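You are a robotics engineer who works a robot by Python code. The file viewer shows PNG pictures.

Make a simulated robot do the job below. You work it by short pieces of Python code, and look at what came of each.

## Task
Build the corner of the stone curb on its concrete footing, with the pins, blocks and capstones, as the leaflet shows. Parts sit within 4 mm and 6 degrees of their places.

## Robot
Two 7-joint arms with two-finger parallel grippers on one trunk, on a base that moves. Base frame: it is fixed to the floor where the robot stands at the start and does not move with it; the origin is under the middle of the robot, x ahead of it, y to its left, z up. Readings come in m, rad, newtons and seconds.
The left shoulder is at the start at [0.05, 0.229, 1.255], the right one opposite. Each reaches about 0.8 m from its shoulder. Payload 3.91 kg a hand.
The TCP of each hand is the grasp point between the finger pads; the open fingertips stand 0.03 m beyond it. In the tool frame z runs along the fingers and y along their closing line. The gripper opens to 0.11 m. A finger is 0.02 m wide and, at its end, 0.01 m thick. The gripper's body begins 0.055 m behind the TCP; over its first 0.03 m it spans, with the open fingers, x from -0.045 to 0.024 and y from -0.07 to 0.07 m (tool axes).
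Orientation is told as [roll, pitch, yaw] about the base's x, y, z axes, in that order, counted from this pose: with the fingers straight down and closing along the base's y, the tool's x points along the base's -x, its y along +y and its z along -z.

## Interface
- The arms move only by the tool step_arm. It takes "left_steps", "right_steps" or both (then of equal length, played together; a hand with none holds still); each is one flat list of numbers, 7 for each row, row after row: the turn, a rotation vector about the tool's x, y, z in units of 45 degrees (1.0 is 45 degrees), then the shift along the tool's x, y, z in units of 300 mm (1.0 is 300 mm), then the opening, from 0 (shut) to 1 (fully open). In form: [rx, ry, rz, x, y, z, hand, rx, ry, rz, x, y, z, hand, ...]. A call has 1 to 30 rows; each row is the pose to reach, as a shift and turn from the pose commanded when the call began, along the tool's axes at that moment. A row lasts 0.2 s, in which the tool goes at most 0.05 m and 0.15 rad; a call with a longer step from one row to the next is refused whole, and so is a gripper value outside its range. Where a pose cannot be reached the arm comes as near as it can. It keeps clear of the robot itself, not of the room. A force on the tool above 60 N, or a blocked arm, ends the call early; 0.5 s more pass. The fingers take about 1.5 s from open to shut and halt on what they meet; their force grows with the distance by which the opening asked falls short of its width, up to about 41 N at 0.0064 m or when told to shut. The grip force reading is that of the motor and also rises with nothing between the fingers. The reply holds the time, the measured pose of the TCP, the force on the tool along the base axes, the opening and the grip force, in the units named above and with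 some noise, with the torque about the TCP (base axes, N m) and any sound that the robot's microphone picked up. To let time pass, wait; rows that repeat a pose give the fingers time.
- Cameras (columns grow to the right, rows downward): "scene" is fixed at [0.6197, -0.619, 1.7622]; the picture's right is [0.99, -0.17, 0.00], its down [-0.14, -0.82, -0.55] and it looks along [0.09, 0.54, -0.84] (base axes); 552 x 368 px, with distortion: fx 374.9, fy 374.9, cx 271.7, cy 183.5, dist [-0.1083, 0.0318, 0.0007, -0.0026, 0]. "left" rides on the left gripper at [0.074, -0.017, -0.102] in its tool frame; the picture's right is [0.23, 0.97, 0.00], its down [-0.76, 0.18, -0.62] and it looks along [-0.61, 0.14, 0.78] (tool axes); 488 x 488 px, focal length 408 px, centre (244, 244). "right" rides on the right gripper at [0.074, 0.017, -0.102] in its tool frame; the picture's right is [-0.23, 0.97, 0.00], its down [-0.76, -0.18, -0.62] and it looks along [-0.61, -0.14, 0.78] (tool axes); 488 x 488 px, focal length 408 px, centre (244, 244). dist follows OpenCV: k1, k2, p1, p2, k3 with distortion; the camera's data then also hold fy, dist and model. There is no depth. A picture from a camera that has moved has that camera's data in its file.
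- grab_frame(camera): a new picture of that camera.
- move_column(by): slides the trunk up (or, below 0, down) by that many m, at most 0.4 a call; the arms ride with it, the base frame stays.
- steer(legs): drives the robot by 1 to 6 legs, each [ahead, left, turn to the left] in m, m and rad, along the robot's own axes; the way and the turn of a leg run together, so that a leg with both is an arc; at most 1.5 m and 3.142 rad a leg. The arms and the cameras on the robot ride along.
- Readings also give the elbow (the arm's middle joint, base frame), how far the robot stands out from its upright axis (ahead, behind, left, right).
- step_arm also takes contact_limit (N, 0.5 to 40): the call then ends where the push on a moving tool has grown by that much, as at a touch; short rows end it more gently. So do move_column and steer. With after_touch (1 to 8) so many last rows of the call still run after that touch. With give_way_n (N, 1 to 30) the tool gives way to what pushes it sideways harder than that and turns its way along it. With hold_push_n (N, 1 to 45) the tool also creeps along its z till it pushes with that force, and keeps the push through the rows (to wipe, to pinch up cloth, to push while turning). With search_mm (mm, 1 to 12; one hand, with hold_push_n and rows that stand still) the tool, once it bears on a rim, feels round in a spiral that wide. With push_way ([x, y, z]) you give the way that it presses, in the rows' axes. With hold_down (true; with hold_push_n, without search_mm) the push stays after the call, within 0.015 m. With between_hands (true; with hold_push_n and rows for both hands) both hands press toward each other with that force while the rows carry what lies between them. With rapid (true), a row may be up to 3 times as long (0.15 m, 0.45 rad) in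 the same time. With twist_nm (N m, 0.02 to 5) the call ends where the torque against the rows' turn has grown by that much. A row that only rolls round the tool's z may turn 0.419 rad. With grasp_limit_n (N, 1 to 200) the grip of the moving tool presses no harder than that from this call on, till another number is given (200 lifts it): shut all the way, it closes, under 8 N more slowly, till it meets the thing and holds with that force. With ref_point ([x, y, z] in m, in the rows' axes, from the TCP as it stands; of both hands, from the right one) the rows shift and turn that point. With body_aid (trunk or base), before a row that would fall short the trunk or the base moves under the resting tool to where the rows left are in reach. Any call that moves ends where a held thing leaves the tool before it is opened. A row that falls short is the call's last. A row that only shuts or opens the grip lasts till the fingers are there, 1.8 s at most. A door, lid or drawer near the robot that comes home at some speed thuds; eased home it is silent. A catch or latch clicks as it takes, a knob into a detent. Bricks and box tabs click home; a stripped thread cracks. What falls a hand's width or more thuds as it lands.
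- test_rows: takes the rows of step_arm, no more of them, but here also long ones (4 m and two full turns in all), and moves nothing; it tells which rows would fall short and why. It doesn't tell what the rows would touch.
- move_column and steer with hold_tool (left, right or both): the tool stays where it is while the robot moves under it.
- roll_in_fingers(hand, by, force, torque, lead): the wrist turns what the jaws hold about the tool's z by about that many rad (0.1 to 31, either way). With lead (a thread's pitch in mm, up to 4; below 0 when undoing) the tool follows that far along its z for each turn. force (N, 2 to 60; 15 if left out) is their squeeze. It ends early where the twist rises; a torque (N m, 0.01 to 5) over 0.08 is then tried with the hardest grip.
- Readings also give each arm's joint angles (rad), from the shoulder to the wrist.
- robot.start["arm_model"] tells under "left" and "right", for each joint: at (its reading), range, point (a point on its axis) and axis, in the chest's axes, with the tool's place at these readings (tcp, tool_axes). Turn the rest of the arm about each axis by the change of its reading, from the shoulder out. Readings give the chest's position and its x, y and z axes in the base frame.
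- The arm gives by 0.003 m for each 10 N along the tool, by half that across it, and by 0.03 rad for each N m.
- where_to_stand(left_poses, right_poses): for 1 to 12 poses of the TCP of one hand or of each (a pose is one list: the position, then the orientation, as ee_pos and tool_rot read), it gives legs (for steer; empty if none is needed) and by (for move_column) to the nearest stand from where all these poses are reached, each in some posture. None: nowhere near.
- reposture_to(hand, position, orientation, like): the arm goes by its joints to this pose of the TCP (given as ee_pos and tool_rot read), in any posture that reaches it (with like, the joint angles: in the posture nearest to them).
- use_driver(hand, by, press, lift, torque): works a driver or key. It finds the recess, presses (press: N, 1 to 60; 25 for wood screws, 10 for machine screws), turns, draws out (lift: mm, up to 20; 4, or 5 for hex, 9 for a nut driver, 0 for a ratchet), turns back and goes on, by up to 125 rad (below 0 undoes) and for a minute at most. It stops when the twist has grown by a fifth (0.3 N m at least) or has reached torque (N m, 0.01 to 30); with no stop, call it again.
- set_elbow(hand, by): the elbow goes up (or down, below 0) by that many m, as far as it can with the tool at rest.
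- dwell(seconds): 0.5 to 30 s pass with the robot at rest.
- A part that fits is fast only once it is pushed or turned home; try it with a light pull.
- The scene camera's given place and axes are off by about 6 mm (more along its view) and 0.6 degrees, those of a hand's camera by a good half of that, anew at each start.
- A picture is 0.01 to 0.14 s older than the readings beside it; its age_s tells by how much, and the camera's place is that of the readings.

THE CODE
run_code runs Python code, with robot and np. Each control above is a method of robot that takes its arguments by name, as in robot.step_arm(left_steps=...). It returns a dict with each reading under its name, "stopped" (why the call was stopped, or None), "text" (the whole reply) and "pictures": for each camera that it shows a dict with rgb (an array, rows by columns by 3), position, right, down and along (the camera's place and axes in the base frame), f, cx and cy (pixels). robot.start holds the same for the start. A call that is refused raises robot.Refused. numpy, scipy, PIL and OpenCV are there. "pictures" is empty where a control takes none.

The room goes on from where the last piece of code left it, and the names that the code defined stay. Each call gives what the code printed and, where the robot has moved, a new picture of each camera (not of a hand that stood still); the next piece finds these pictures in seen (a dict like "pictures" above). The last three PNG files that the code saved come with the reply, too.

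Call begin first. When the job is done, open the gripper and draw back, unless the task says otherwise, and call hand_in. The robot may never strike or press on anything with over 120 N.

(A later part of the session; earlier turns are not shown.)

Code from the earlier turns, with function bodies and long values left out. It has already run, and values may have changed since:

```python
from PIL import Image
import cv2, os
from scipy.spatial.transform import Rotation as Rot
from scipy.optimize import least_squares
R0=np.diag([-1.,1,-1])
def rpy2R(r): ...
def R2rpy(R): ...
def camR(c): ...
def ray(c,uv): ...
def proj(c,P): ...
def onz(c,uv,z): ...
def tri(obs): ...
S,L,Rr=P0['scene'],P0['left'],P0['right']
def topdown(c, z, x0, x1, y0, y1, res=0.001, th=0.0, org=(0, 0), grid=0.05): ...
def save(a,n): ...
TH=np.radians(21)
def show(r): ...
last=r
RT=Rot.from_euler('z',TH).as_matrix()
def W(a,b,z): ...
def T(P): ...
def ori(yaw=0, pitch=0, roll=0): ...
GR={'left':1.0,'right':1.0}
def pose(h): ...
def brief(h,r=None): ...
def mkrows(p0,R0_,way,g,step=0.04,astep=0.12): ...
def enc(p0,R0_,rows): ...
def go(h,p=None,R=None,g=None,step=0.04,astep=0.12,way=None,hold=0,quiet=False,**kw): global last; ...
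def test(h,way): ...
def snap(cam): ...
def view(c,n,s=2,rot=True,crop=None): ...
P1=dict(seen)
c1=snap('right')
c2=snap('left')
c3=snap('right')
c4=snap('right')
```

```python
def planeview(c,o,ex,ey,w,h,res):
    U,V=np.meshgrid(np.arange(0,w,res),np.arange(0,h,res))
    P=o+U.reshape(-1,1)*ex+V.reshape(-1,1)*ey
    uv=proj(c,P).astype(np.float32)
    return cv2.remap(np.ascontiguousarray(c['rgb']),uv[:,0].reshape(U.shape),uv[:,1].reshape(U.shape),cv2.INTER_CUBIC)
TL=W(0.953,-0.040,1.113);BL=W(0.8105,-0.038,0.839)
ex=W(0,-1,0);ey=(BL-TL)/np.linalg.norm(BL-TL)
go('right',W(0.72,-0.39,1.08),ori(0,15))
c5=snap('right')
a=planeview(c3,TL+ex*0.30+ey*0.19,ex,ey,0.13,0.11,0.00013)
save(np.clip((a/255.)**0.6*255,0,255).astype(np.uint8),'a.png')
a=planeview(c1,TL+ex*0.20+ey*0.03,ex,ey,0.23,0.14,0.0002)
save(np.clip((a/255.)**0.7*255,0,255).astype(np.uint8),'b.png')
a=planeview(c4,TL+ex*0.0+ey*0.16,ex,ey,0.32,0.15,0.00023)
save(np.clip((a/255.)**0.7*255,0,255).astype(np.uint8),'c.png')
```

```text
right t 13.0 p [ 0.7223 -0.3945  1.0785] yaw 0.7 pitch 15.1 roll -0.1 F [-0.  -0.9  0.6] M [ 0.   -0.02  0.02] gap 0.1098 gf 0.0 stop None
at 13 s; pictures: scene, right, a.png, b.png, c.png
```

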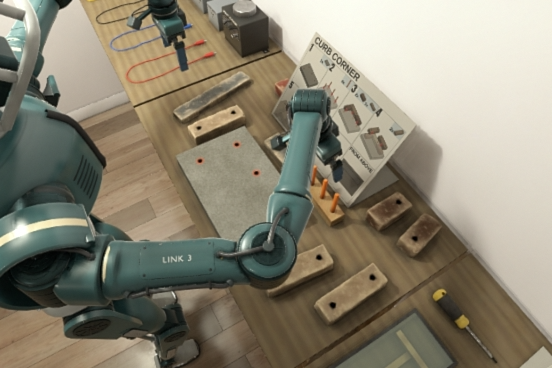

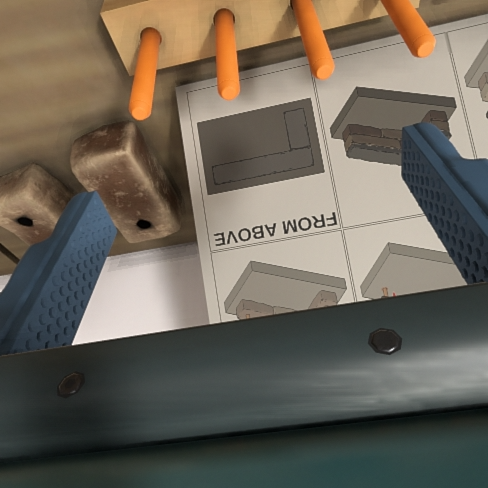

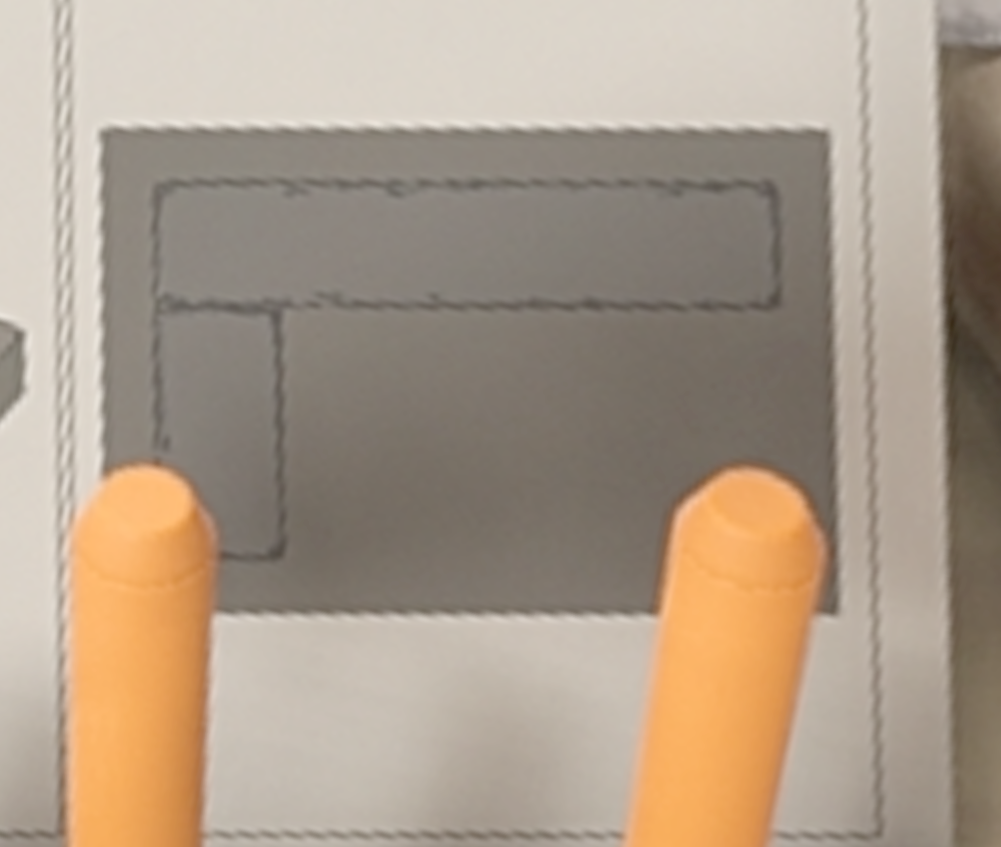

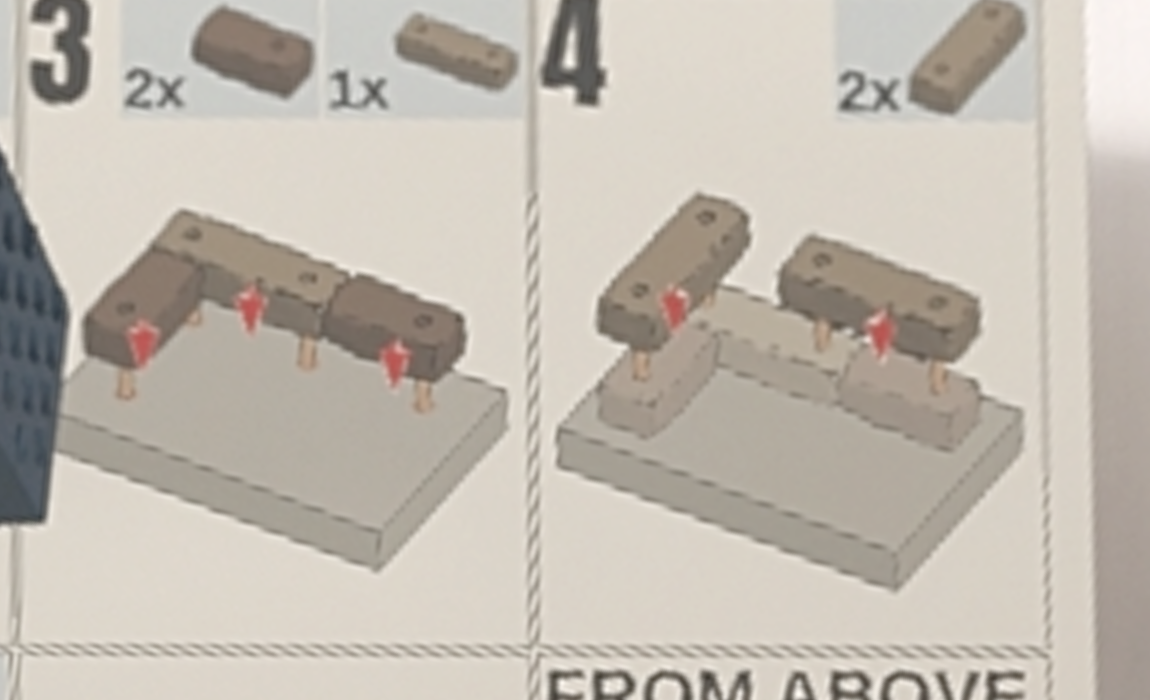

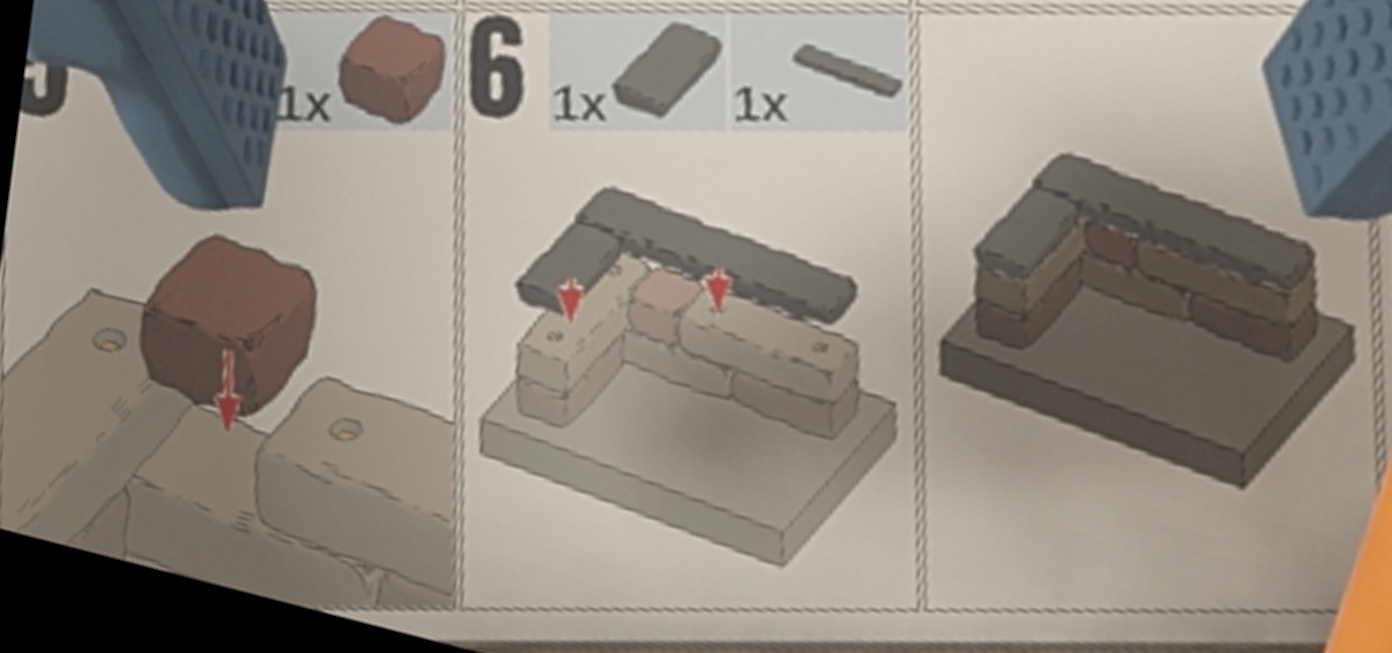

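```python
go('right',W(0.52,-0.40,1.12),ori(0,0))
go('left',W(0.50,0.0,1.12),ori(0,0))
last=robot.steer(legs=[[0.08,0,0]],contact_limit=10)
print(last['text']);print(T(last['chest position']))
```

```text
right t 14.6 p [ 0.5198 -0.4005  1.1193] yaw -0.1 pitch 0.6 roll -0.2 F [-0.8 -0.   0.6] M [-0.01 -0.01 -0.04] gap 0.1098 gf 0.1 stop None
left t 15.5 p [ 0.5003 -0.0019  1.1221] yaw -0.0 pitch -0.0 roll 0.1 F [ 0.   0.  -0.1] M [-0.04 -0.03  0.03] gap 0.1098 gf 0.0 stop None
t: 17.6
left_ee_pos: [0.5443, 0.2072, 1.122]
left_tool_rot: [0.002, 0.0, 0.366]
left_ft_force: [-0.2, -0.4, -0.6]
left_ft_torque: [0.01, 0.03, -0.03]
left_finger_gap: 0.1098
left_finger_force: 0.1
left_joint angles: [1.747, 1.096, -1.585, 2.143, 1.717, -1.648, 1.059]
left_elbow: [0.2994, 0.3816, 1.2866]
right_ee_pos: [0.7032, -0.1576, 1.119]
right_tool_rot: [-0.003, -0.006, 0.364]
right_ft_force: [-0.1, 0.4, -0.2]
right_ft_torque: [-0.01, 0.01, 0.02]
right_finger_gap: 0.1098
right_finger_force: 0.2
right_joint angles: [1.511, 0.756, -1.328, 2.035, -1.525, 1.772, -1.866]
right_elbow: [0.7039, -0.4539, 1.249]
trunk travel left (down, up): [-0.478, 0.025]
robot x, y, heading: [0.2801, -0.1534, 0.363]
stands out: [0.438, 0.295, 0.556, 0.492]
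chest position: [0.2818, -0.1536, 1.2588]
chest axes: [[0.936, 0.3521, -0.0004], [-0.3521, 0.936, 0.0], [0.0004, 0.0001, 1.0]]
[ 0.208  -0.2444  1.2588]
at 18 s; pictures: scene, right, left
```

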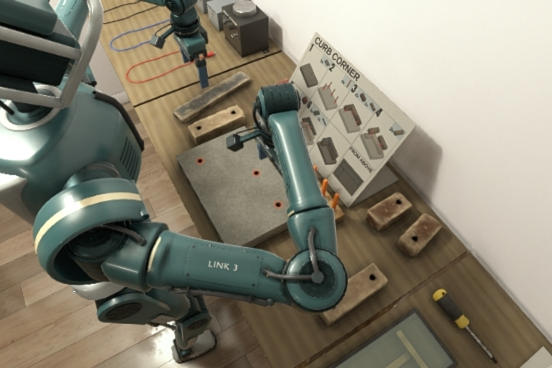

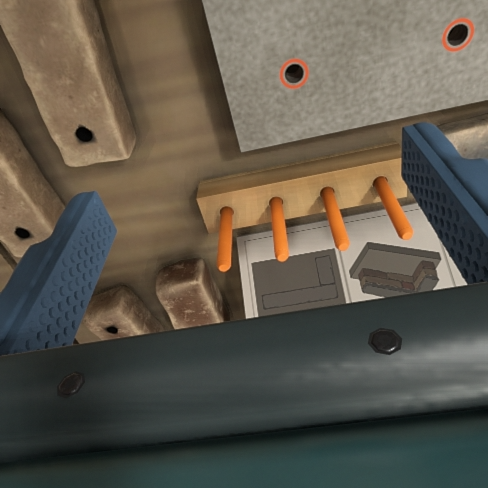

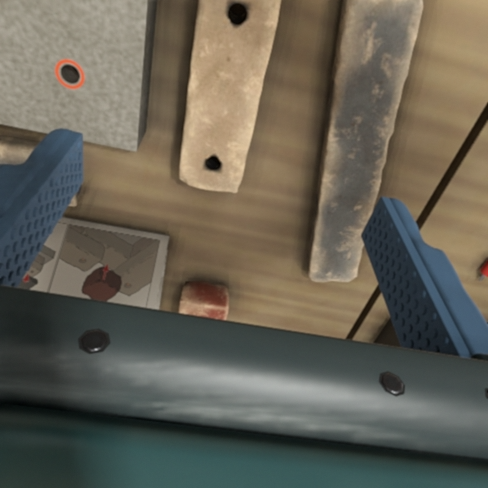

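```python
H0=np.array([[0.510,-0.131,0.888],[0.630,-0.131,0.888],[0.630,-0.251,0.888],[0.630,-0.371,0.888]])
def patch(c,ctr,half=0.02,res=0.0002):
    return topdown(c,ctr[2],ctr[0]-half,ctr[0]+half,ctr[1]-half,ctr[1]+half,res,TH,grid=0)
def ring(c,ctr,half=0.025,res=0.0002):
    uv=proj(c,W(*ctr))[0]
    if not(12<uv[0]<476 and 12<uv[1]<330): return None
    a=patch(c,ctr,half,res).astype(float)
    s=(a[...,0]-a[...,2])/(a.sum(2)+30)
    s=cv2.GaussianBlur(s,(0,0),1.5)
    m=(s>0.17).astype(np.uint8)
    cs,_=cv2.findContours(m,cv2.RETR_EXTERNAL,cv2.CHAIN_APPROX_NONE)
    if not cs: return None
    k=max(cs,key=lambda q:cv2.contourArea(cv2.convexHull(q)))
    k=cv2.convexHull(k)
    if len(k)<8: return None
    M=cv2.moments(k);x,y=M['m10']/M['m00'],M['m01']/M['m00']
    (ex_,ey_),(d1,d2),_=cv2.fitEllipse(k)
    if abs(d1-d2)*res>0.0015 or not 0.017<d1*res<0.028 or np.hypot(x-ex_,y-ey_)>1.5: return None
    P=np.array([ctr[0]+half-y*res,ctr[1]+half-x*res,ctr[2]])
    return proj(c,W(*P))[0],P,d1*res
CAL={'right':[], 'left':[]}
def calshot(h,p,R):
    go(h,p,R,quiet=True); robot.dwell(seconds=0.5)
    c=snap(h);CAL[h].append(c)
    print(np.round(T(last[h+'_ee_pos']),3),[(i,np.round(q[1][:2],4).tolist(),round(q[2],4)) for i in range(4) for q in [ring(c,H0[i])] if q])
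go('left',W(0.55,0.12,1.12),ori(0,0))
for p,o in [((0.56,-0.33,1.08),(0,0)),((0.58,-0.37,0.98),(0,0)),((0.56,-0.27,1.0),(0,0)),((0.50,-0.22,1.10),(0,0)),((0.56,-0.28,1.05),(45,0)),((0.62,-0.33,1.05),(90,0)),((0.60,-0.22,1.03),(90,0)),((0.56,-0.30,1.08),(0,-15)),((0.56,-0.28,1.05),(-45,0)),((0.62,-0.28,1.02),(-80,0)),((0.56,-0.33,1.05),(0,15))]:
    calshot('right',W(*p),ori(*o))
```

```text
left t 18.9 p [0.547  0.1205 1.1165] yaw -0.1 pitch 0.2 roll 0.0 F [0.8 0.3 0. ] M [ 0.    0.01 -0.01] gap 0.1098 gf 0.2 stop None
[ 0.56  -0.332  1.081] [(2, [0.629, -0.2454], 0.0229), (3, [0.6286, -0.3683], 0.0231)]
[ 0.577 -0.368  0.979] [(3, [0.6304, -0.3686], 0.0234)]
[ 0.561 -0.27   1.   ] [(2, [0.6302, -0.2472], 0.0231)]
[ 0.501 -0.22   1.102] [(0, [0.5079, -0.1259], 0.023), (1, [0.6301, -0.1266], 0.023), (2, [0.6294, -0.2489], 0.0229)]
[ 0.561 -0.279  1.047] [(1, [0.6279, -0.1252], 0.0229), (2, [0.6277, -0.2473], 0.0228), (3, [0.6276, -0.3699], 0.0231)]
[ 0.599 -0.313  1.048] [(1, [0.6279, -0.1222], 0.0229), (2, [0.6273, -0.2446], 0.0228)]
[ 0.599 -0.311  1.048] [(1, [0.6285, -0.1225], 0.0229), (2, [0.6278, -0.2447], 0.0228)]
[ 0.557 -0.299  1.08 ] [(2, [0.6287, -0.2478], 0.0228), (3, [0.6282, -0.3705], 0.0231)]
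[ 0.562 -0.282  1.05 ] [(2, [0.6293, -0.2481], 0.0229), (3, [0.6286, -0.3714], 0.0233)]
[ 0.618 -0.279  1.021] [(2, [0.6256, -0.2486], 0.0228), (3, [0.6249, -0.3714], 0.0232)]
[ 0.561 -0.33   1.05 ] [(2, [0.6307, -0.2455], 0.023), (3, [0.6301, -0.3692], 0.0232)]
at 42 s; pictures: scene, right, left
```

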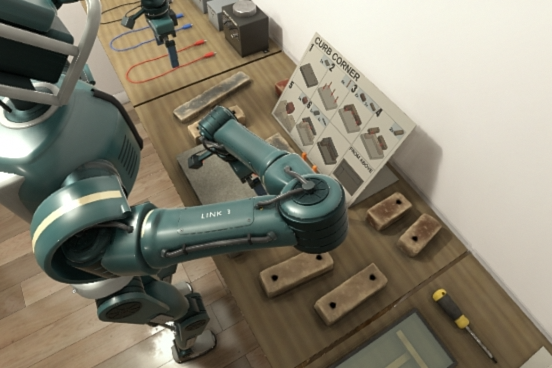

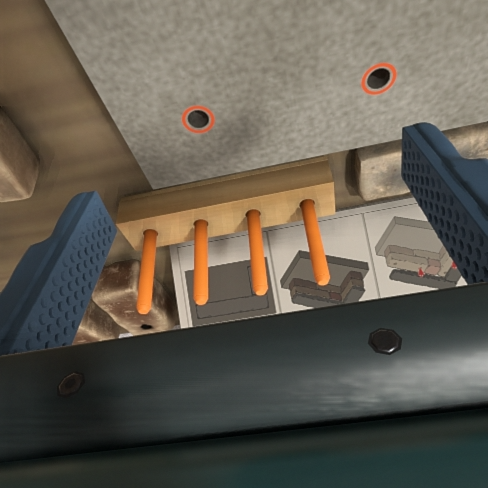

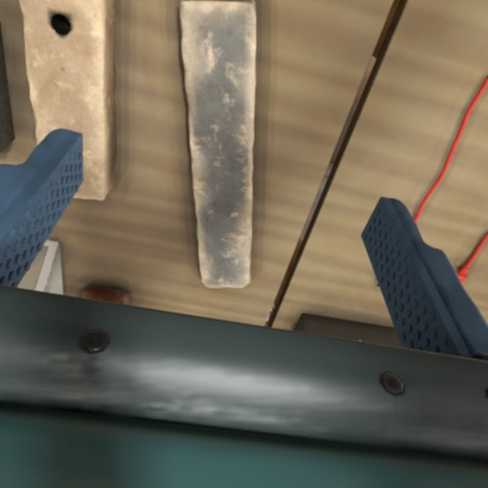

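```python
CORR={'right':np.zeros(6),'left':np.zeros(6)}
def fix(c,x):
    d=dict(c);Rc=camR(c)
    d['position']=np.array(c['position'])+Rc.T@x[:3]
    Rn=Rot.from_rotvec(x[3:6]).as_matrix()@Rc
    d['right'],d['down'],d['along']=Rn
    return d
def holes(q):
    o=q[:2];ang=q[2];s=q[3];z=q[4]
    e1=np.array([np.cos(ang),np.sin(ang)]);e2=np.array([-np.sin(ang),np.cos(ang)])
    return np.array([[*(o-s*e1),z],[*o,z],[*(o-s*e2),z],[*(o-2*s*e2),z]])
def getobs(h):
    return [(h,k,i,q[0]) for k,c in enumerate(CAL[h]) for i in range(4) for q in [ring(c,H0[i])] if q]
OBS=getobs('right')
def solve(OBS):
    def res(x):
        Hh=holes(x[:5]);X={'right':x[5:11],'left':x[11:17]}
        r=[]
        for h,k,i,uv in OBS:
            r+=list(proj(fix(CAL[h][k],X[h]),W(*Hh[i]))[0]-uv)
        for h in X: r+=list(X[h][:3]/0.003*0.7)+list(X[h][3:]/0.005*0.7)
        return np.array(r)
    s=least_squares(res,np.r_[0.629,-0.125,0,0.122,0.888,np.zeros(12)],x_scale=0.001)
    sd=np.sqrt(np.diag(np.linalg.inv(s.jac.T@s.jac)))*np.std(s.fun)
    print(s.x[:5],sd[:5]);print(s.x[5:11],sd[5:11]);print(s.x[11:],sd[11:]);print(np.round(s.fun[:-12].reshape(-1,2).T,1))
    return s.x
x=solve(OBS);print(holes(x[:5]))
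```

```text
[ 0.6254 -0.1285  0.0025  0.1195  0.8948] [0.0003 0.0004 0.002  0.0002 0.001 ]
[ 0.0004 -0.0006  0.0011  0.0033 -0.0011  0.008 ] [0.0006 0.0008 0.0007 0.002  0.0021 0.0021]
[0. 0. 0. 0. 0. 0.] [0.0026 0.0026 0.0026 0.0044 0.0044 0.0044]
[[-0.8 -0.6  0.3 -1.3 -0.3 -0.2 -0.4  0.3 -0.1  0.1  0.  -0.4  0.8  0.3  0.6  0.5 -0.9 -0.6  0.9  0.9  0.3  0.4]
 [ 0.3 -0.2 -0.3  0.2 -0.5  0.  -0.1  2.1  1.5  1.1  0.1 -0.5  0.  -0.6 -0.7 -0.9 -0.2 -0.5 -0.2  0.6 -0.3 -0.8]]
[[ 0.5059 -0.1288  0.8948]
 [ 0.6254 -0.1285  0.8948]
 [ 0.6257 -0.2479  0.8948]
 [ 0.626  -0.3674  0.8948]]
at 42 s; pictures: none, as the robot has not moved
```

```python
CORR['right']=x[5:11]
go('right',W(0.55,-0.55,1.12),ori(0,0))
ps=[]
for i in range(6):
    r=robot.dwell(seconds=0.5);ps.append(np.r_[r['right_ee_pos'],r['right_tool_rot']])
print(np.std(ps,0))
for p,o in [((0.56,-0.17,1.08),(0,0)),((0.58,-0.14,0.99),(0,0)),((0.48,-0.14,1.03),(0,0)),((0.52,-0.26,1.10),(0,0)),((0.56,-0.2,1.05),(45,0)),((0.61,-0.24,1.05),(90,0)),((0.58,-0.17,1.0),(90,0)),((0.56,-0.20,1.08),(0,-15)),((0.56,-0.22,1.05),(-45,0)),((0.58,-0.14,1.0),(-45,0)),((0.56,-0.17,1.05),(0,15))]:
    calshot('left',W(*p),ori(*o))
OBS=getobs('right')+getobs('left')
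x=solve(OBS);print(holes(x[:5]))
```

```text
right t 43.2 p [ 0.5497 -0.5525  1.1223] yaw -0.1 pitch -0.2 roll 0.1 F [-0.6  0.3 -0.3] M [0.   0.01 0.04] gap 0.1098 gf 0.0 stop None
[0. 0. 0. 0. 0. 0.]
[ 0.561 -0.172  1.081] [(1, [0.6323, -0.129], 0.023), (2, [0.6322, -0.2509], 0.0226)]
[ 0.581 -0.141  0.992] [(1, [0.6326, -0.1301], 0.0229)]
[ 0.479 -0.139  1.029] [(0, [0.5122, -0.1305], 0.0232), (1, [0.6344, -0.1305], 0.023), (2, [0.6341, -0.2522], 0.0224)]
[ 0.518 -0.262  1.102] [(0, [0.5125, -0.1267], 0.0231), (1, [0.6344, -0.1266], 0.0232), (2, [0.6342, -0.2485], 0.0226)]
[ 0.564 -0.198  1.05 ] [(0, [0.5103, -0.1237], 0.0231), (1, [0.632, -0.1237], 0.0229), (2, [0.632, -0.2453], 0.0227)]
[ 0.608 -0.24   1.049] [(0, [0.5041, -0.1172], 0.0235), (1, [0.627, -0.1173], 0.023), (2, [0.6271, -0.2399], 0.0227)]
[ 0.579 -0.17   1.001] [(0, [0.5044, -0.1192], 0.0232), (1, [0.6269, -0.1193], 0.0228)]
[ 0.562 -0.198  1.08 ] [(0, [0.5075, -0.1299], 0.0231), (1, [0.629, -0.1297], 0.0229), (2, [0.6291, -0.2511], 0.0226)]
[ 0.559 -0.223  1.05 ] [(1, [0.6274, -0.1309], 0.0229), (2, [0.6273, -0.2526], 0.0226), (3, [0.6274, -0.374], 0.023)]
[ 0.584 -0.134  0.998] [(1, [0.6283, -0.1338], 0.023), (2, [0.6284, -0.2562], 0.0229)]
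[ 0.557 -0.175  1.052] [(1, [0.6348, -0.1278], 0.0232), (2, [0.6351, -0.2509], 0.0229)]
[ 0.624  -0.1272  0.0083  0.1198  0.8963] [0.0002 0.0002 0.0017 0.0002 0.0009]
[-0.0006 -0.     -0.0009  0.0041 -0.0073  0.0127] [0.0009 0.0011 0.0008 0.003  0.0029 0.0025]
[ 0.0044 -0.001  -0.0051 -0.0013  0.0005  0.0069] [0.0008 0.0011 0.0008 0.0029 0.0027 0.002 ]
[[-0.9 -0.7  0.7 -0.9 -0.3 -0.5 -0.8  0.7  0.6  0.9  0.2  0.1  1.   0.9  0.1 -0.1 -1.5 -1.4 -0.2 -0.2  0.9  1.   0.3  0.4  1.1  0.4  0.7  0.1 -0.3
  -0.1 -0.7  1.1  0.7  0.1 -0.3 -0.  -0.6 -0.6 -1.4  0.2  0.3  0.7 -0.6 -0.3 -0.1 -0.1 -0.1 -0.2 -0.1]
 [ 0.5 -0.2  0.1 -0.3 -1.5 -0.6 -0.8  2.2  1.7  1.1  0.7  0.6  0.7  0.4 -1.4 -1.6 -0.6 -0.8 -0.9  0.2  0.7 -0.2 -0.5 -0.3 -0.4 -1.  -0.3 -0.3 -2.2
  -1.3 -1.2 -0.1  0.4  0.1 -1.4 -1.4 -1.5 -0.8 -0.9  1.7  1.2  1.3  3.1  3.   2.6  0.2  0.2 -0.1 -0.3]]
[[ 0.5043 -0.1282  0.8963]
 [ 0.624  -0.1272  0.8963]
 [ 0.625  -0.247   0.8963]
 [ 0.626  -0.3667  0.8963]]
at 70 s; pictures: scene, right, left
```

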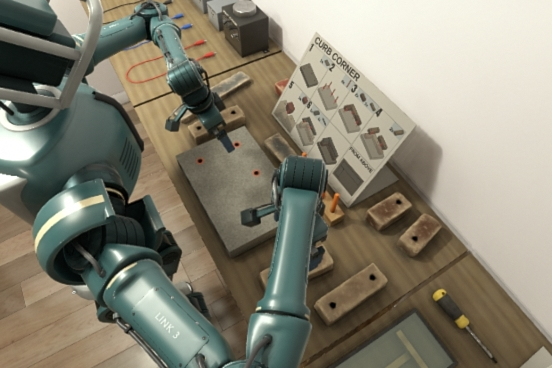

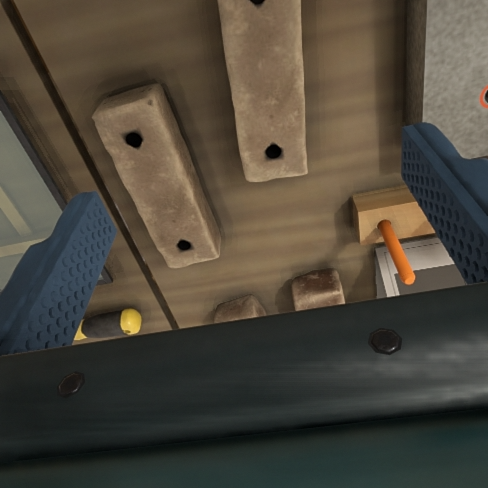

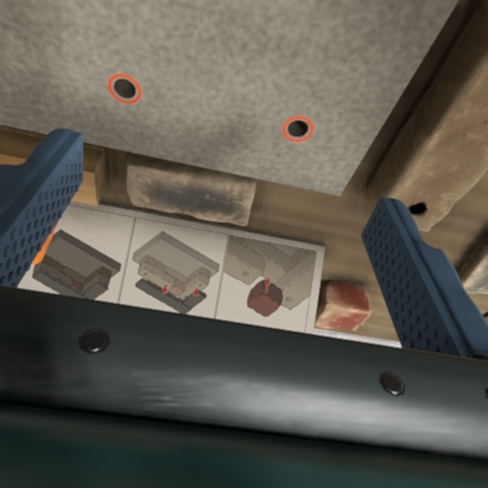

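```python
xl=solve(getobs('left'));print(holes(xl[:5]))
xr=solve(getobs('right'))
CORR['left']=xl[11:17];CORR['right']=xr[5:11]
HH={'left':holes(xl[:5]),'right':holes(xr[:5])}
def cam(h): return fix(snap(h),CORR[h])
go('left',W(0.55,0.08,1.12),ori(0,0))
go('right',W(0.69,-0.39,1.05),ori(0,0));go('right',W(0.69,-0.39,1.05),ori(0,0))
c6=cam('right')
go('right',W(0.73,-0.37,1.10),ori(0,-10))
c7=cam('right')
view(c6,'a.png',2.5,False,crop=(0,0,488,340));view(c7,'b.png',2.5,False,crop=(0,0,488,340))
```

```text
[ 0.6232 -0.1275  0.0064  0.1182  0.9001] [0.0002 0.0002 0.0021 0.0003 0.001 ]
[-0. -0.  0. -0. -0.  0.] [0.0031 0.0031 0.0031 0.0052 0.0052 0.0052]
[ 0.0031  0.001  -0.005  -0.003  -0.0044  0.0044] [0.0007 0.0009 0.0008 0.0023 0.0022 0.0019]
[[ 0.   0.3  1.  -0.1 -0.1 -0.7 -0.2  0.   0.2  0.9  0.8  0.8 -0.9  0.  -0.  -0.7 -1.3  0.6  0.6  1.3 -0.   0.3 -0.  -0.6 -1.1 -0.5 -0.1]
 [-1.1 -0.9 -1.   0.2  0.4  0.7 -1.6 -1.5 -1.2  0.3  0.5  0.4 -0.6 -0.4  0.4 -0.5 -0.5  0.9  0.1  0.3  1.7  1.6  1.7 -0.4  0.1  0.1 -0.2]]
[[ 0.505  -0.1282  0.9001]
 [ 0.6232 -0.1275  0.9001]
 [ 0.624  -0.2457  0.9001]
 [ 0.6247 -0.3639  0.9001]]
[ 0.6254 -0.1285  0.0025  0.1195  0.8948] [0.0003 0.0004 0.002  0.0002 0.001 ]
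[ 0.0004 -0.0006  0.0011  0.0033 -0.0011  0.008 ] [0.0006 0.0008 0.0007 0.002  0.0021 0.0021]
[0. 0. 0. 0. 0. 0.] [0.0026 0.0026 0.0026 0.0044 0.0044 0.0044]
[[-0.8 -0.6  0.3 -1.3 -0.3 -0.2 -0.4  0.3 -0.1  0.1  0.  -0.4  0.8  0.3  0.6  0.5 -0.9 -0.6  0.9  0.9  0.3  0.4]
 [ 0.3 -0.2 -0.3  0.2 -0.5  0.  -0.1  2.1  1.5  1.1  0.1 -0.5  0.  -0.6 -0.7 -0.9 -0.2 -0.5 -0.2  0.6 -0.3 -0.8]]
left t 71.8 p [0.549  0.0813 1.1215] yaw -0.1 pitch 0.2 roll -0.2 F [-0.7 -0.5  0.2] M [-0.01 -0.03 -0.01] gap 0.1098 gf 0.2 stop None
right t 73.7 p [ 0.6899 -0.3871  1.0503] yaw -0.3 pitch 0.2 roll 0.0 F [-0.  -0.1  0.1] M [ 0.05 -0.02 -0.01] gap 0.1098 gf 0.1 stop None
right t 74.4 p [ 0.6909 -0.3898  1.0503] yaw 0.1 pitch -0.3 roll 0.1 F [-0.1  0.7 -0.6] M [-0.02  0.01 -0.02] gap 0.1098 gf 0.1 stop None
right t 75.2 p [ 0.7301 -0.3701  1.1014] yaw 0.3 pitch -9.9 roll 0.1 F [ 0.   0.6 -0.6] M [ 0.01 -0.04  0.01] gap 0.1098 gf 0.1 stop None
at 75 s; pictures: scene, right, left, a.png, b.png
```

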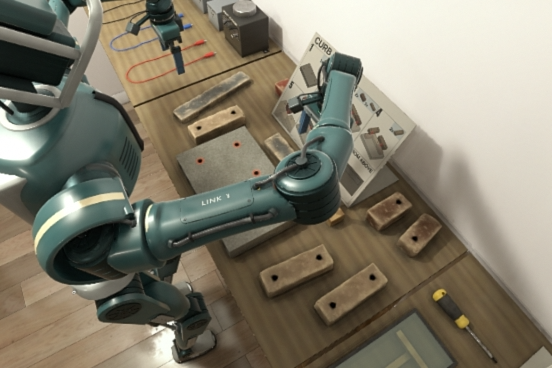

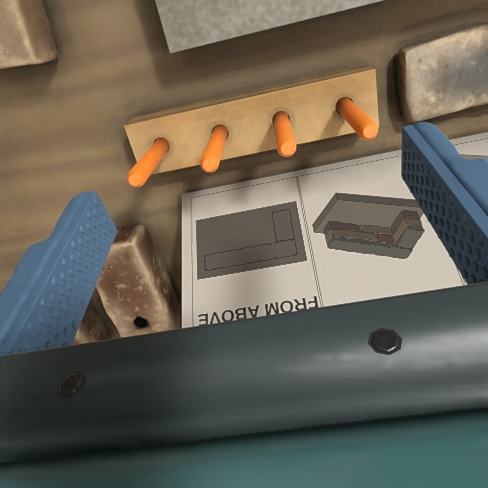

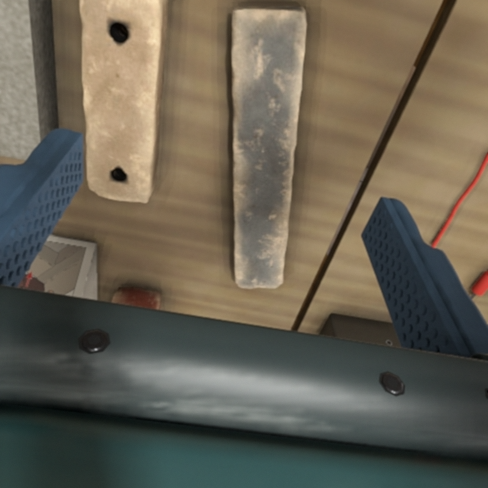

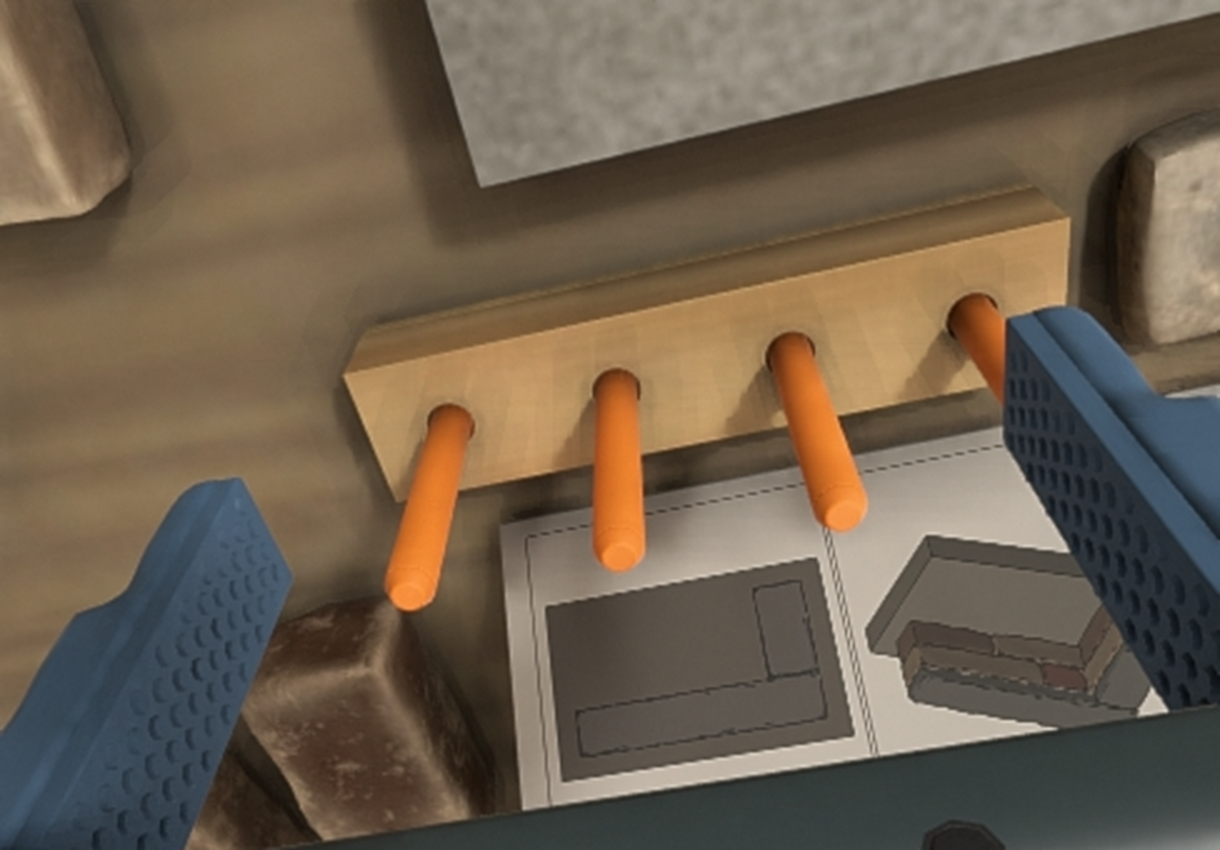

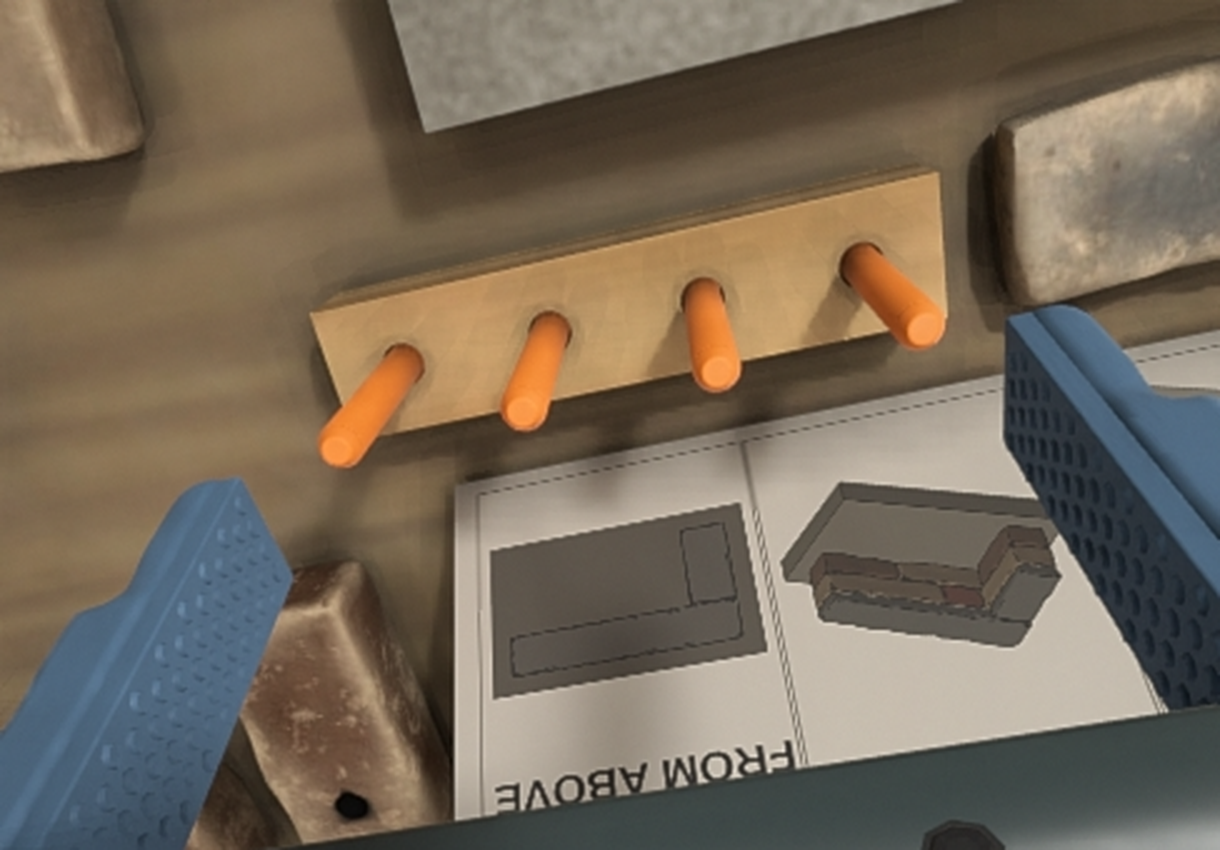

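```python
def U(p,s=2.5,o=(0,0)): return (np.array(p)+0.5)/s-0.5+np.array(o)
c8=fix(CAL['right'][-1],CORR['right'])
t6=[(410,598),(620,557),(844,515),None];t7=[(338,452),(522,415),(717,374),(927,331)];t8=[(144,311),(201,302),(260,292),(322,281)]
b6=[(451,424),(616,388),(791,351),(972,314)];b7=[(401,363),(550,330),(703,297),(862,263)];b8=[(150,235),(200,225),(253,215),(307,205)]
for i in range(4):
    ob=[(c7,U(t7[i])),(c8,np.array(t8[i]))]+([(c6,U(t6[i]))] if t6[i] else [])
    P,e=tri(ob);Q,e2=tri([(c6,U(b6[i])),(c7,U(b7[i])),(c8,np.array(b8[i]))])
    print(T(P),T(Q),e,e2)
```

```text
[ 0.7466 -0.4514  0.9669] [ 0.7448 -0.4519  0.8877] [array([0.8, 0.6]), array([-0.1,  0.4]), array([-0.6, -1. ])] [array([-0.9, -0.2]), array([0.8, 0.1]), array([0. , 0.1])]
[ 0.7463 -0.402   0.9667] [ 0.7444 -0.4024  0.8869] [array([0.7, 0.1]), array([-0.2,  0.1]), array([-0.4, -0.3])] [array([-0.1, -0.3]), array([-0. ,  0.2]), array([0.2, 0.1])]
[ 0.746  -0.3525  0.9663] [ 0.7443 -0.3526  0.8864] [array([0.4, 0.2]), array([0.1, 0.2]), array([-0.5, -0.4])] [array([ 0.3, -0.2]), array([0.3, 0.2]), array([-0.4,  0. ])]
[ 0.7458 -0.3023  0.9652] [ 0.7444 -0.3033  0.8861] [array([-0.8,  0. ]), array([0.7, 0. ])] [array([ 0.9, -0.3]), array([0.2, 0.3]), array([-0.8, -0.1])]
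at 75 s; pictures: none, as the robot has not moved
```

```python
def fine(h,p,R,n=3,tol=0.0005,**kw):
    for i in range(n):
        go(h,p,R,quiet=True,hold=1,**kw)
        q,Rq=pose(h)
        if last['stopped'] or (np.linalg.norm(q-p)<tol and Rot.from_matrix(Rq.T@R).magnitude()<0.004): break
    brief(h)
PINS=[(0.7455,-0.3028),(0.7455,-0.3525),(0.7456,-0.402),(0.7458,-0.4516)]
test('right',[(W(0.7455,-0.3028,0.955),ori()),(W(0.7455,-0.3028,1.09),ori()),(W(0.506,-0.129,1.09),ori()),(W(0.506,-0.129,0.955),ori())])
go('right',W(*PINS[0],1.03),ori(),g=0.33)
fine('right',W(*PINS[0],1.01),ori())
c=cam('right');view(c,'a.png',2.5,False,crop=(0,0,488,340))
print(proj(c,W(*PINS[0],0.966)))
```

```text
every row is in reach
right t 76.2 p [ 0.7454 -0.3023  1.0275] yaw -0.1 pitch -0.0 roll -0.2 F [ 0.5 -0.5  0.4] M [ 0.03 -0.   -0.01] gap 0.0404 gf 0.1 stop None
right t 78.2 p [ 0.7446 -0.3023  1.0124] yaw -0.1 pitch -0.1 roll -0.1 F [ 0.3 -0.3  0.2] M [ 0.   -0.02 -0.04] gap 0.0366 gf 0.0 stop None
[[243.0798 162.4377]]
at 78 s; pictures: scene, right, a.png
```

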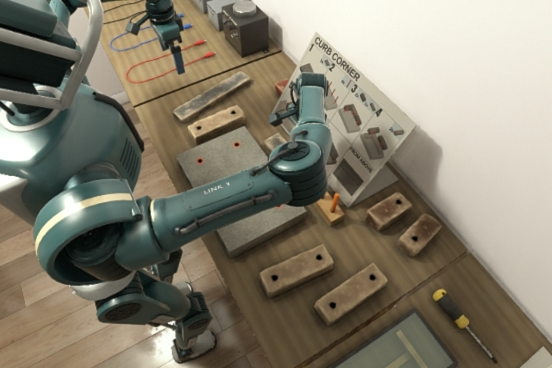

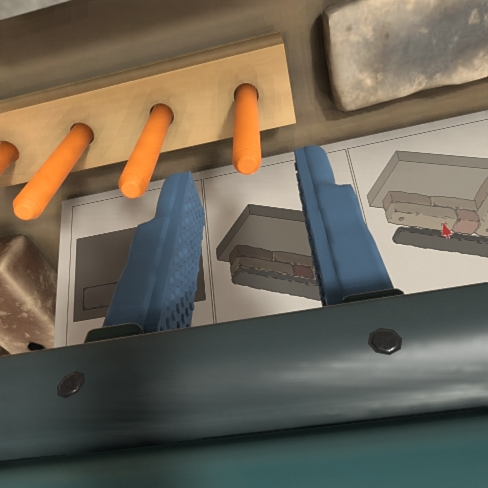

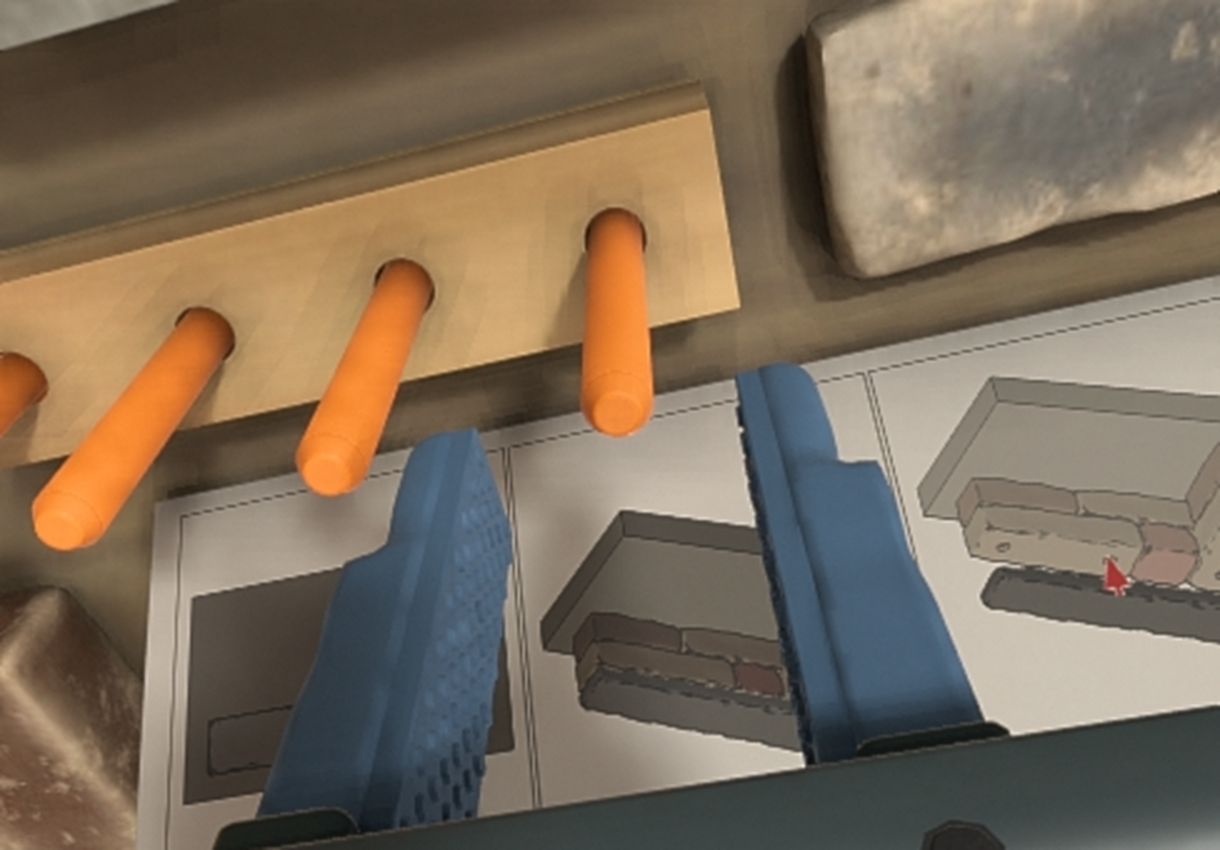

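```python
def tool2w(h,q):
    p,R=pose(h);return p+R@np.array(q,float)
for q in [(0.01,-0.0183,0.03),(0.01,0.0183,0.03),(-0.01,-0.0183,0.03),(-0.01,0.0183,0.03)]: print(proj(c,tool2w('right',q)))
print(T(onz(c,U((617,413)),0.966)),T(onz(c,U((325,470)),0.966)),T(onz(c,U((62,528)),0.966)))
print(T(onz(c,U((616,238)),0.887)),T(onz(c,U((405,286)),0.887)),T(onz(c,U((205,335)),0.887)))
for d in [(0,0,0),(0,0,0.001),(0,0,0.001),(0,0,-0.001),(0,0,-0.001),(0.001,0,0),(-0.001,0,0),(0,0,0)]:
    p=pose('right')[0]
    last=robot.step_arm(right_steps=[0,0,0,*(np.array(d)/0.3),GR['right']])
    print(d,T(last['right_ee_pos']),last['right_tool_rot'],last['chest position'])
    last=robot.dwell(seconds=0.5)
    print('      ',T(last['right_ee_pos']),last['right_tool_rot'],last['chest position'])
```

```text
[[186.3944 166.9389]]
[[289.2792 145.9033]]
[[202.3874 212.7586]]
[[297.4849 194.9901]]
[ 0.7469 -0.3017  0.966 ] [ 0.7465 -0.351   0.966 ] [ 0.7474 -0.3999  0.966 ]
[ 0.746  -0.3019  0.887 ] [ 0.746  -0.3505  0.887 ] [ 0.7468 -0.4     0.887 ]
(0, 0, 0) [ 0.7446 -0.3022  1.0125] [-0.002, 0.001, 0.364] [0.2821, -0.1538, 1.2546]
       [ 0.7446 -0.3022  1.0123] [-0.002, 0.001, 0.364] [0.2821, -0.1538, 1.2546]
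(0, 0, 0.001) [ 0.7446 -0.3022  1.0123] [-0.002, 0.001, 0.364] [0.2821, -0.1538, 1.2546]
       [ 0.7446 -0.3022  1.0123] [-0.002, 0.001, 0.364] [0.2821, -0.1538, 1.2546]
(0, 0, 0.001) [ 0.7444 -0.3018  1.0104] [-0.002, 0.001, 0.364] [0.2821, -0.1538, 1.2546]
       [ 0.7444 -0.3018  1.0102] [-0.002, 0.001, 0.364] [0.2821, -0.1538, 1.2546]
(0, 0, -0.001) [ 0.7443 -0.3017  1.0102] [-0.002, 0.001, 0.364] [0.2821, -0.1538, 1.2546]
       [ 0.7443 -0.3017  1.0102] [-0.002, 0.001, 0.364] [0.2821, -0.1538, 1.2546]
(0, 0, -0.001) [ 0.7437 -0.302   1.0116] [-0.002, 0.001, 0.364] [0.2821, -0.1538, 1.2546]
       [ 0.7439 -0.302   1.0117] [-0.002, 0.001, 0.364] [0.2821, -0.1538, 1.2546]
(0.001, 0, 0) [ 0.7443 -0.3017  1.0125] [-0.002, 0.001, 0.364] [0.2821, -0.1538, 1.2546]
       [ 0.7443 -0.3018  1.0126] [-0.002, 0.001, 0.364] [0.2821, -0.1538, 1.2546]
(-0.001, 0, 0) [ 0.7454 -0.3022  1.0136] [-0.002, 0.001, 0.364] [0.2821, -0.1538, 1.2546]
       [ 0.7452 -0.3021  1.0135] [-0.002, 0.001, 0.364] [0.2821, -0.1538, 1.2546]
(0, 0, 0) [ 0.7452 -0.302   1.0135] [-0.002, 0.001, 0.364] [0.2821, -0.1538, 1.2546]
       [ 0.7453 -0.302   1.0135] [-0.002, 0.001, 0.364] [0.2821, -0.1538, 1.2546]
at 85 s; pictures: scene
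```

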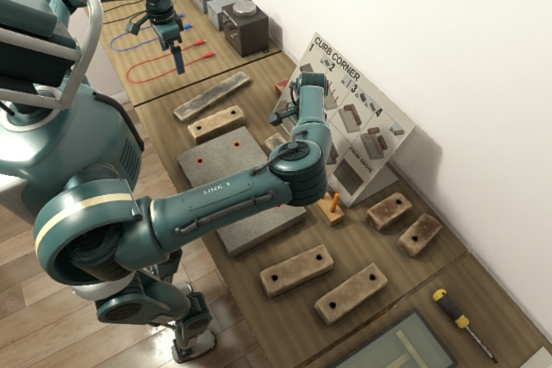

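```python
go('right',W(*PINS[0],0.957),ori(),step=0.015,contact_limit=6)
go('right',g=0.0,grasp_limit_n=30,hold=2)
c=cam('right');view(c,'a.png',2.5,False,crop=(0,0,488,340))
p,R=pose('right');GP=T(p)
go('right',p+[0,0,0.05],R,step=0.01,contact_limit=10)
```

```text
right t 88.0 p [ 0.7468 -0.3031  0.957 ] yaw -0.1 pitch -0.2 roll -0.1 F [-0.2  0.2  0. ] M [ 0.02 -0.02  0.01] gap 0.0366 gf 0.1 stop None
right t 89.7 p [ 0.7458 -0.3027  0.9556] yaw 0.5 pitch -0.0 roll -0.2 F [-0.3 -1.   0. ] M [-0.01 -0.02 -0.02] gap 0.0109 gf 25.0 stop None
right t 92.2 p [ 0.7436 -0.3031  1.0066] yaw 0.5 pitch -0.0 roll -0.1 F [-0.6  0.8  0.5] M [ 0.01  0.04 -0.01] gap 0.0109 gf 24.4 stop None
at 92 s; pictures: scene, right, a.png
```

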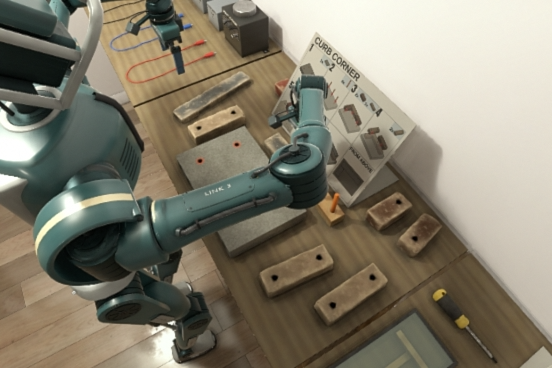

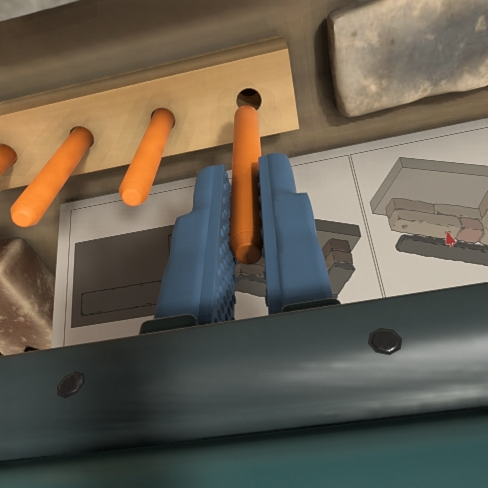

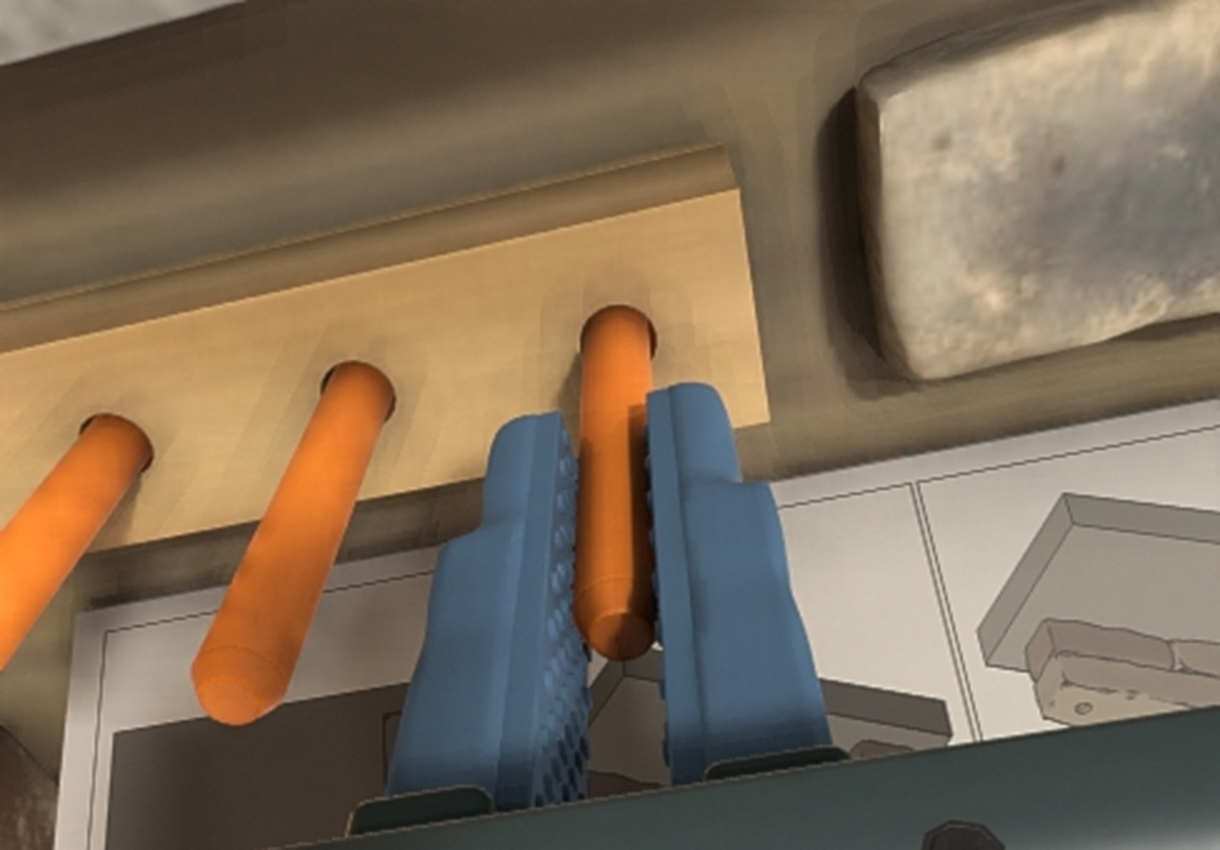

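```python
cg=c
def ontool(c,uv,zt,p,R):
    o,d=ray(c,uv);o=R.T@(o-p);d=R.T@d;return o+d*(zt-o[2])/d[2]
print('axis in tool',ontool(cg,U((618,338)),0.0686,p,R),ontool(cg,U((622,635)),-0.0104,p,R))
h=HH['right'][0]
go('right',way=[(W(*PINS[0],1.09),ori()),(W(h[0],h[1],1.09),ori()),(W(h[0],h[1],1.02),ori())],step=0.03)
fine('right',W(h[0],h[1],1.02),ori(),n=2,tol=0.001)
c=cam('right');view(c,'a.png',4,False,crop=(150,20,350,280))
save(topdown(c,0.8948,h[0]-0.03,h[0]+0.03,h[1]-0.03,h[1]+0.03,0.0001,TH,grid=0.005),'b.png')
```

```text
axis in tool [0.0014 0.0021 0.0686] [-0.0007  0.0019 -0.0104]
right t 95.8 p [ 0.507  -0.1272  1.021 ] yaw -0.1 pitch -0.2 roll 0.4 F [-0.6 -0.3 -0.3] M [-0.01  0.    0.02] gap 0.0109 gf 24.5 stop None
right t 96.8 p [ 0.5057 -0.1276  1.0204] yaw -0.0 pitch -0.1 roll -0.1 F [-0.7  0.4 -0.2] M [ 0.01 -0.    0.01] gap 0.0109 gf 24.7 stop None
at 97 s; pictures: scene, right, a.png, b.png
```

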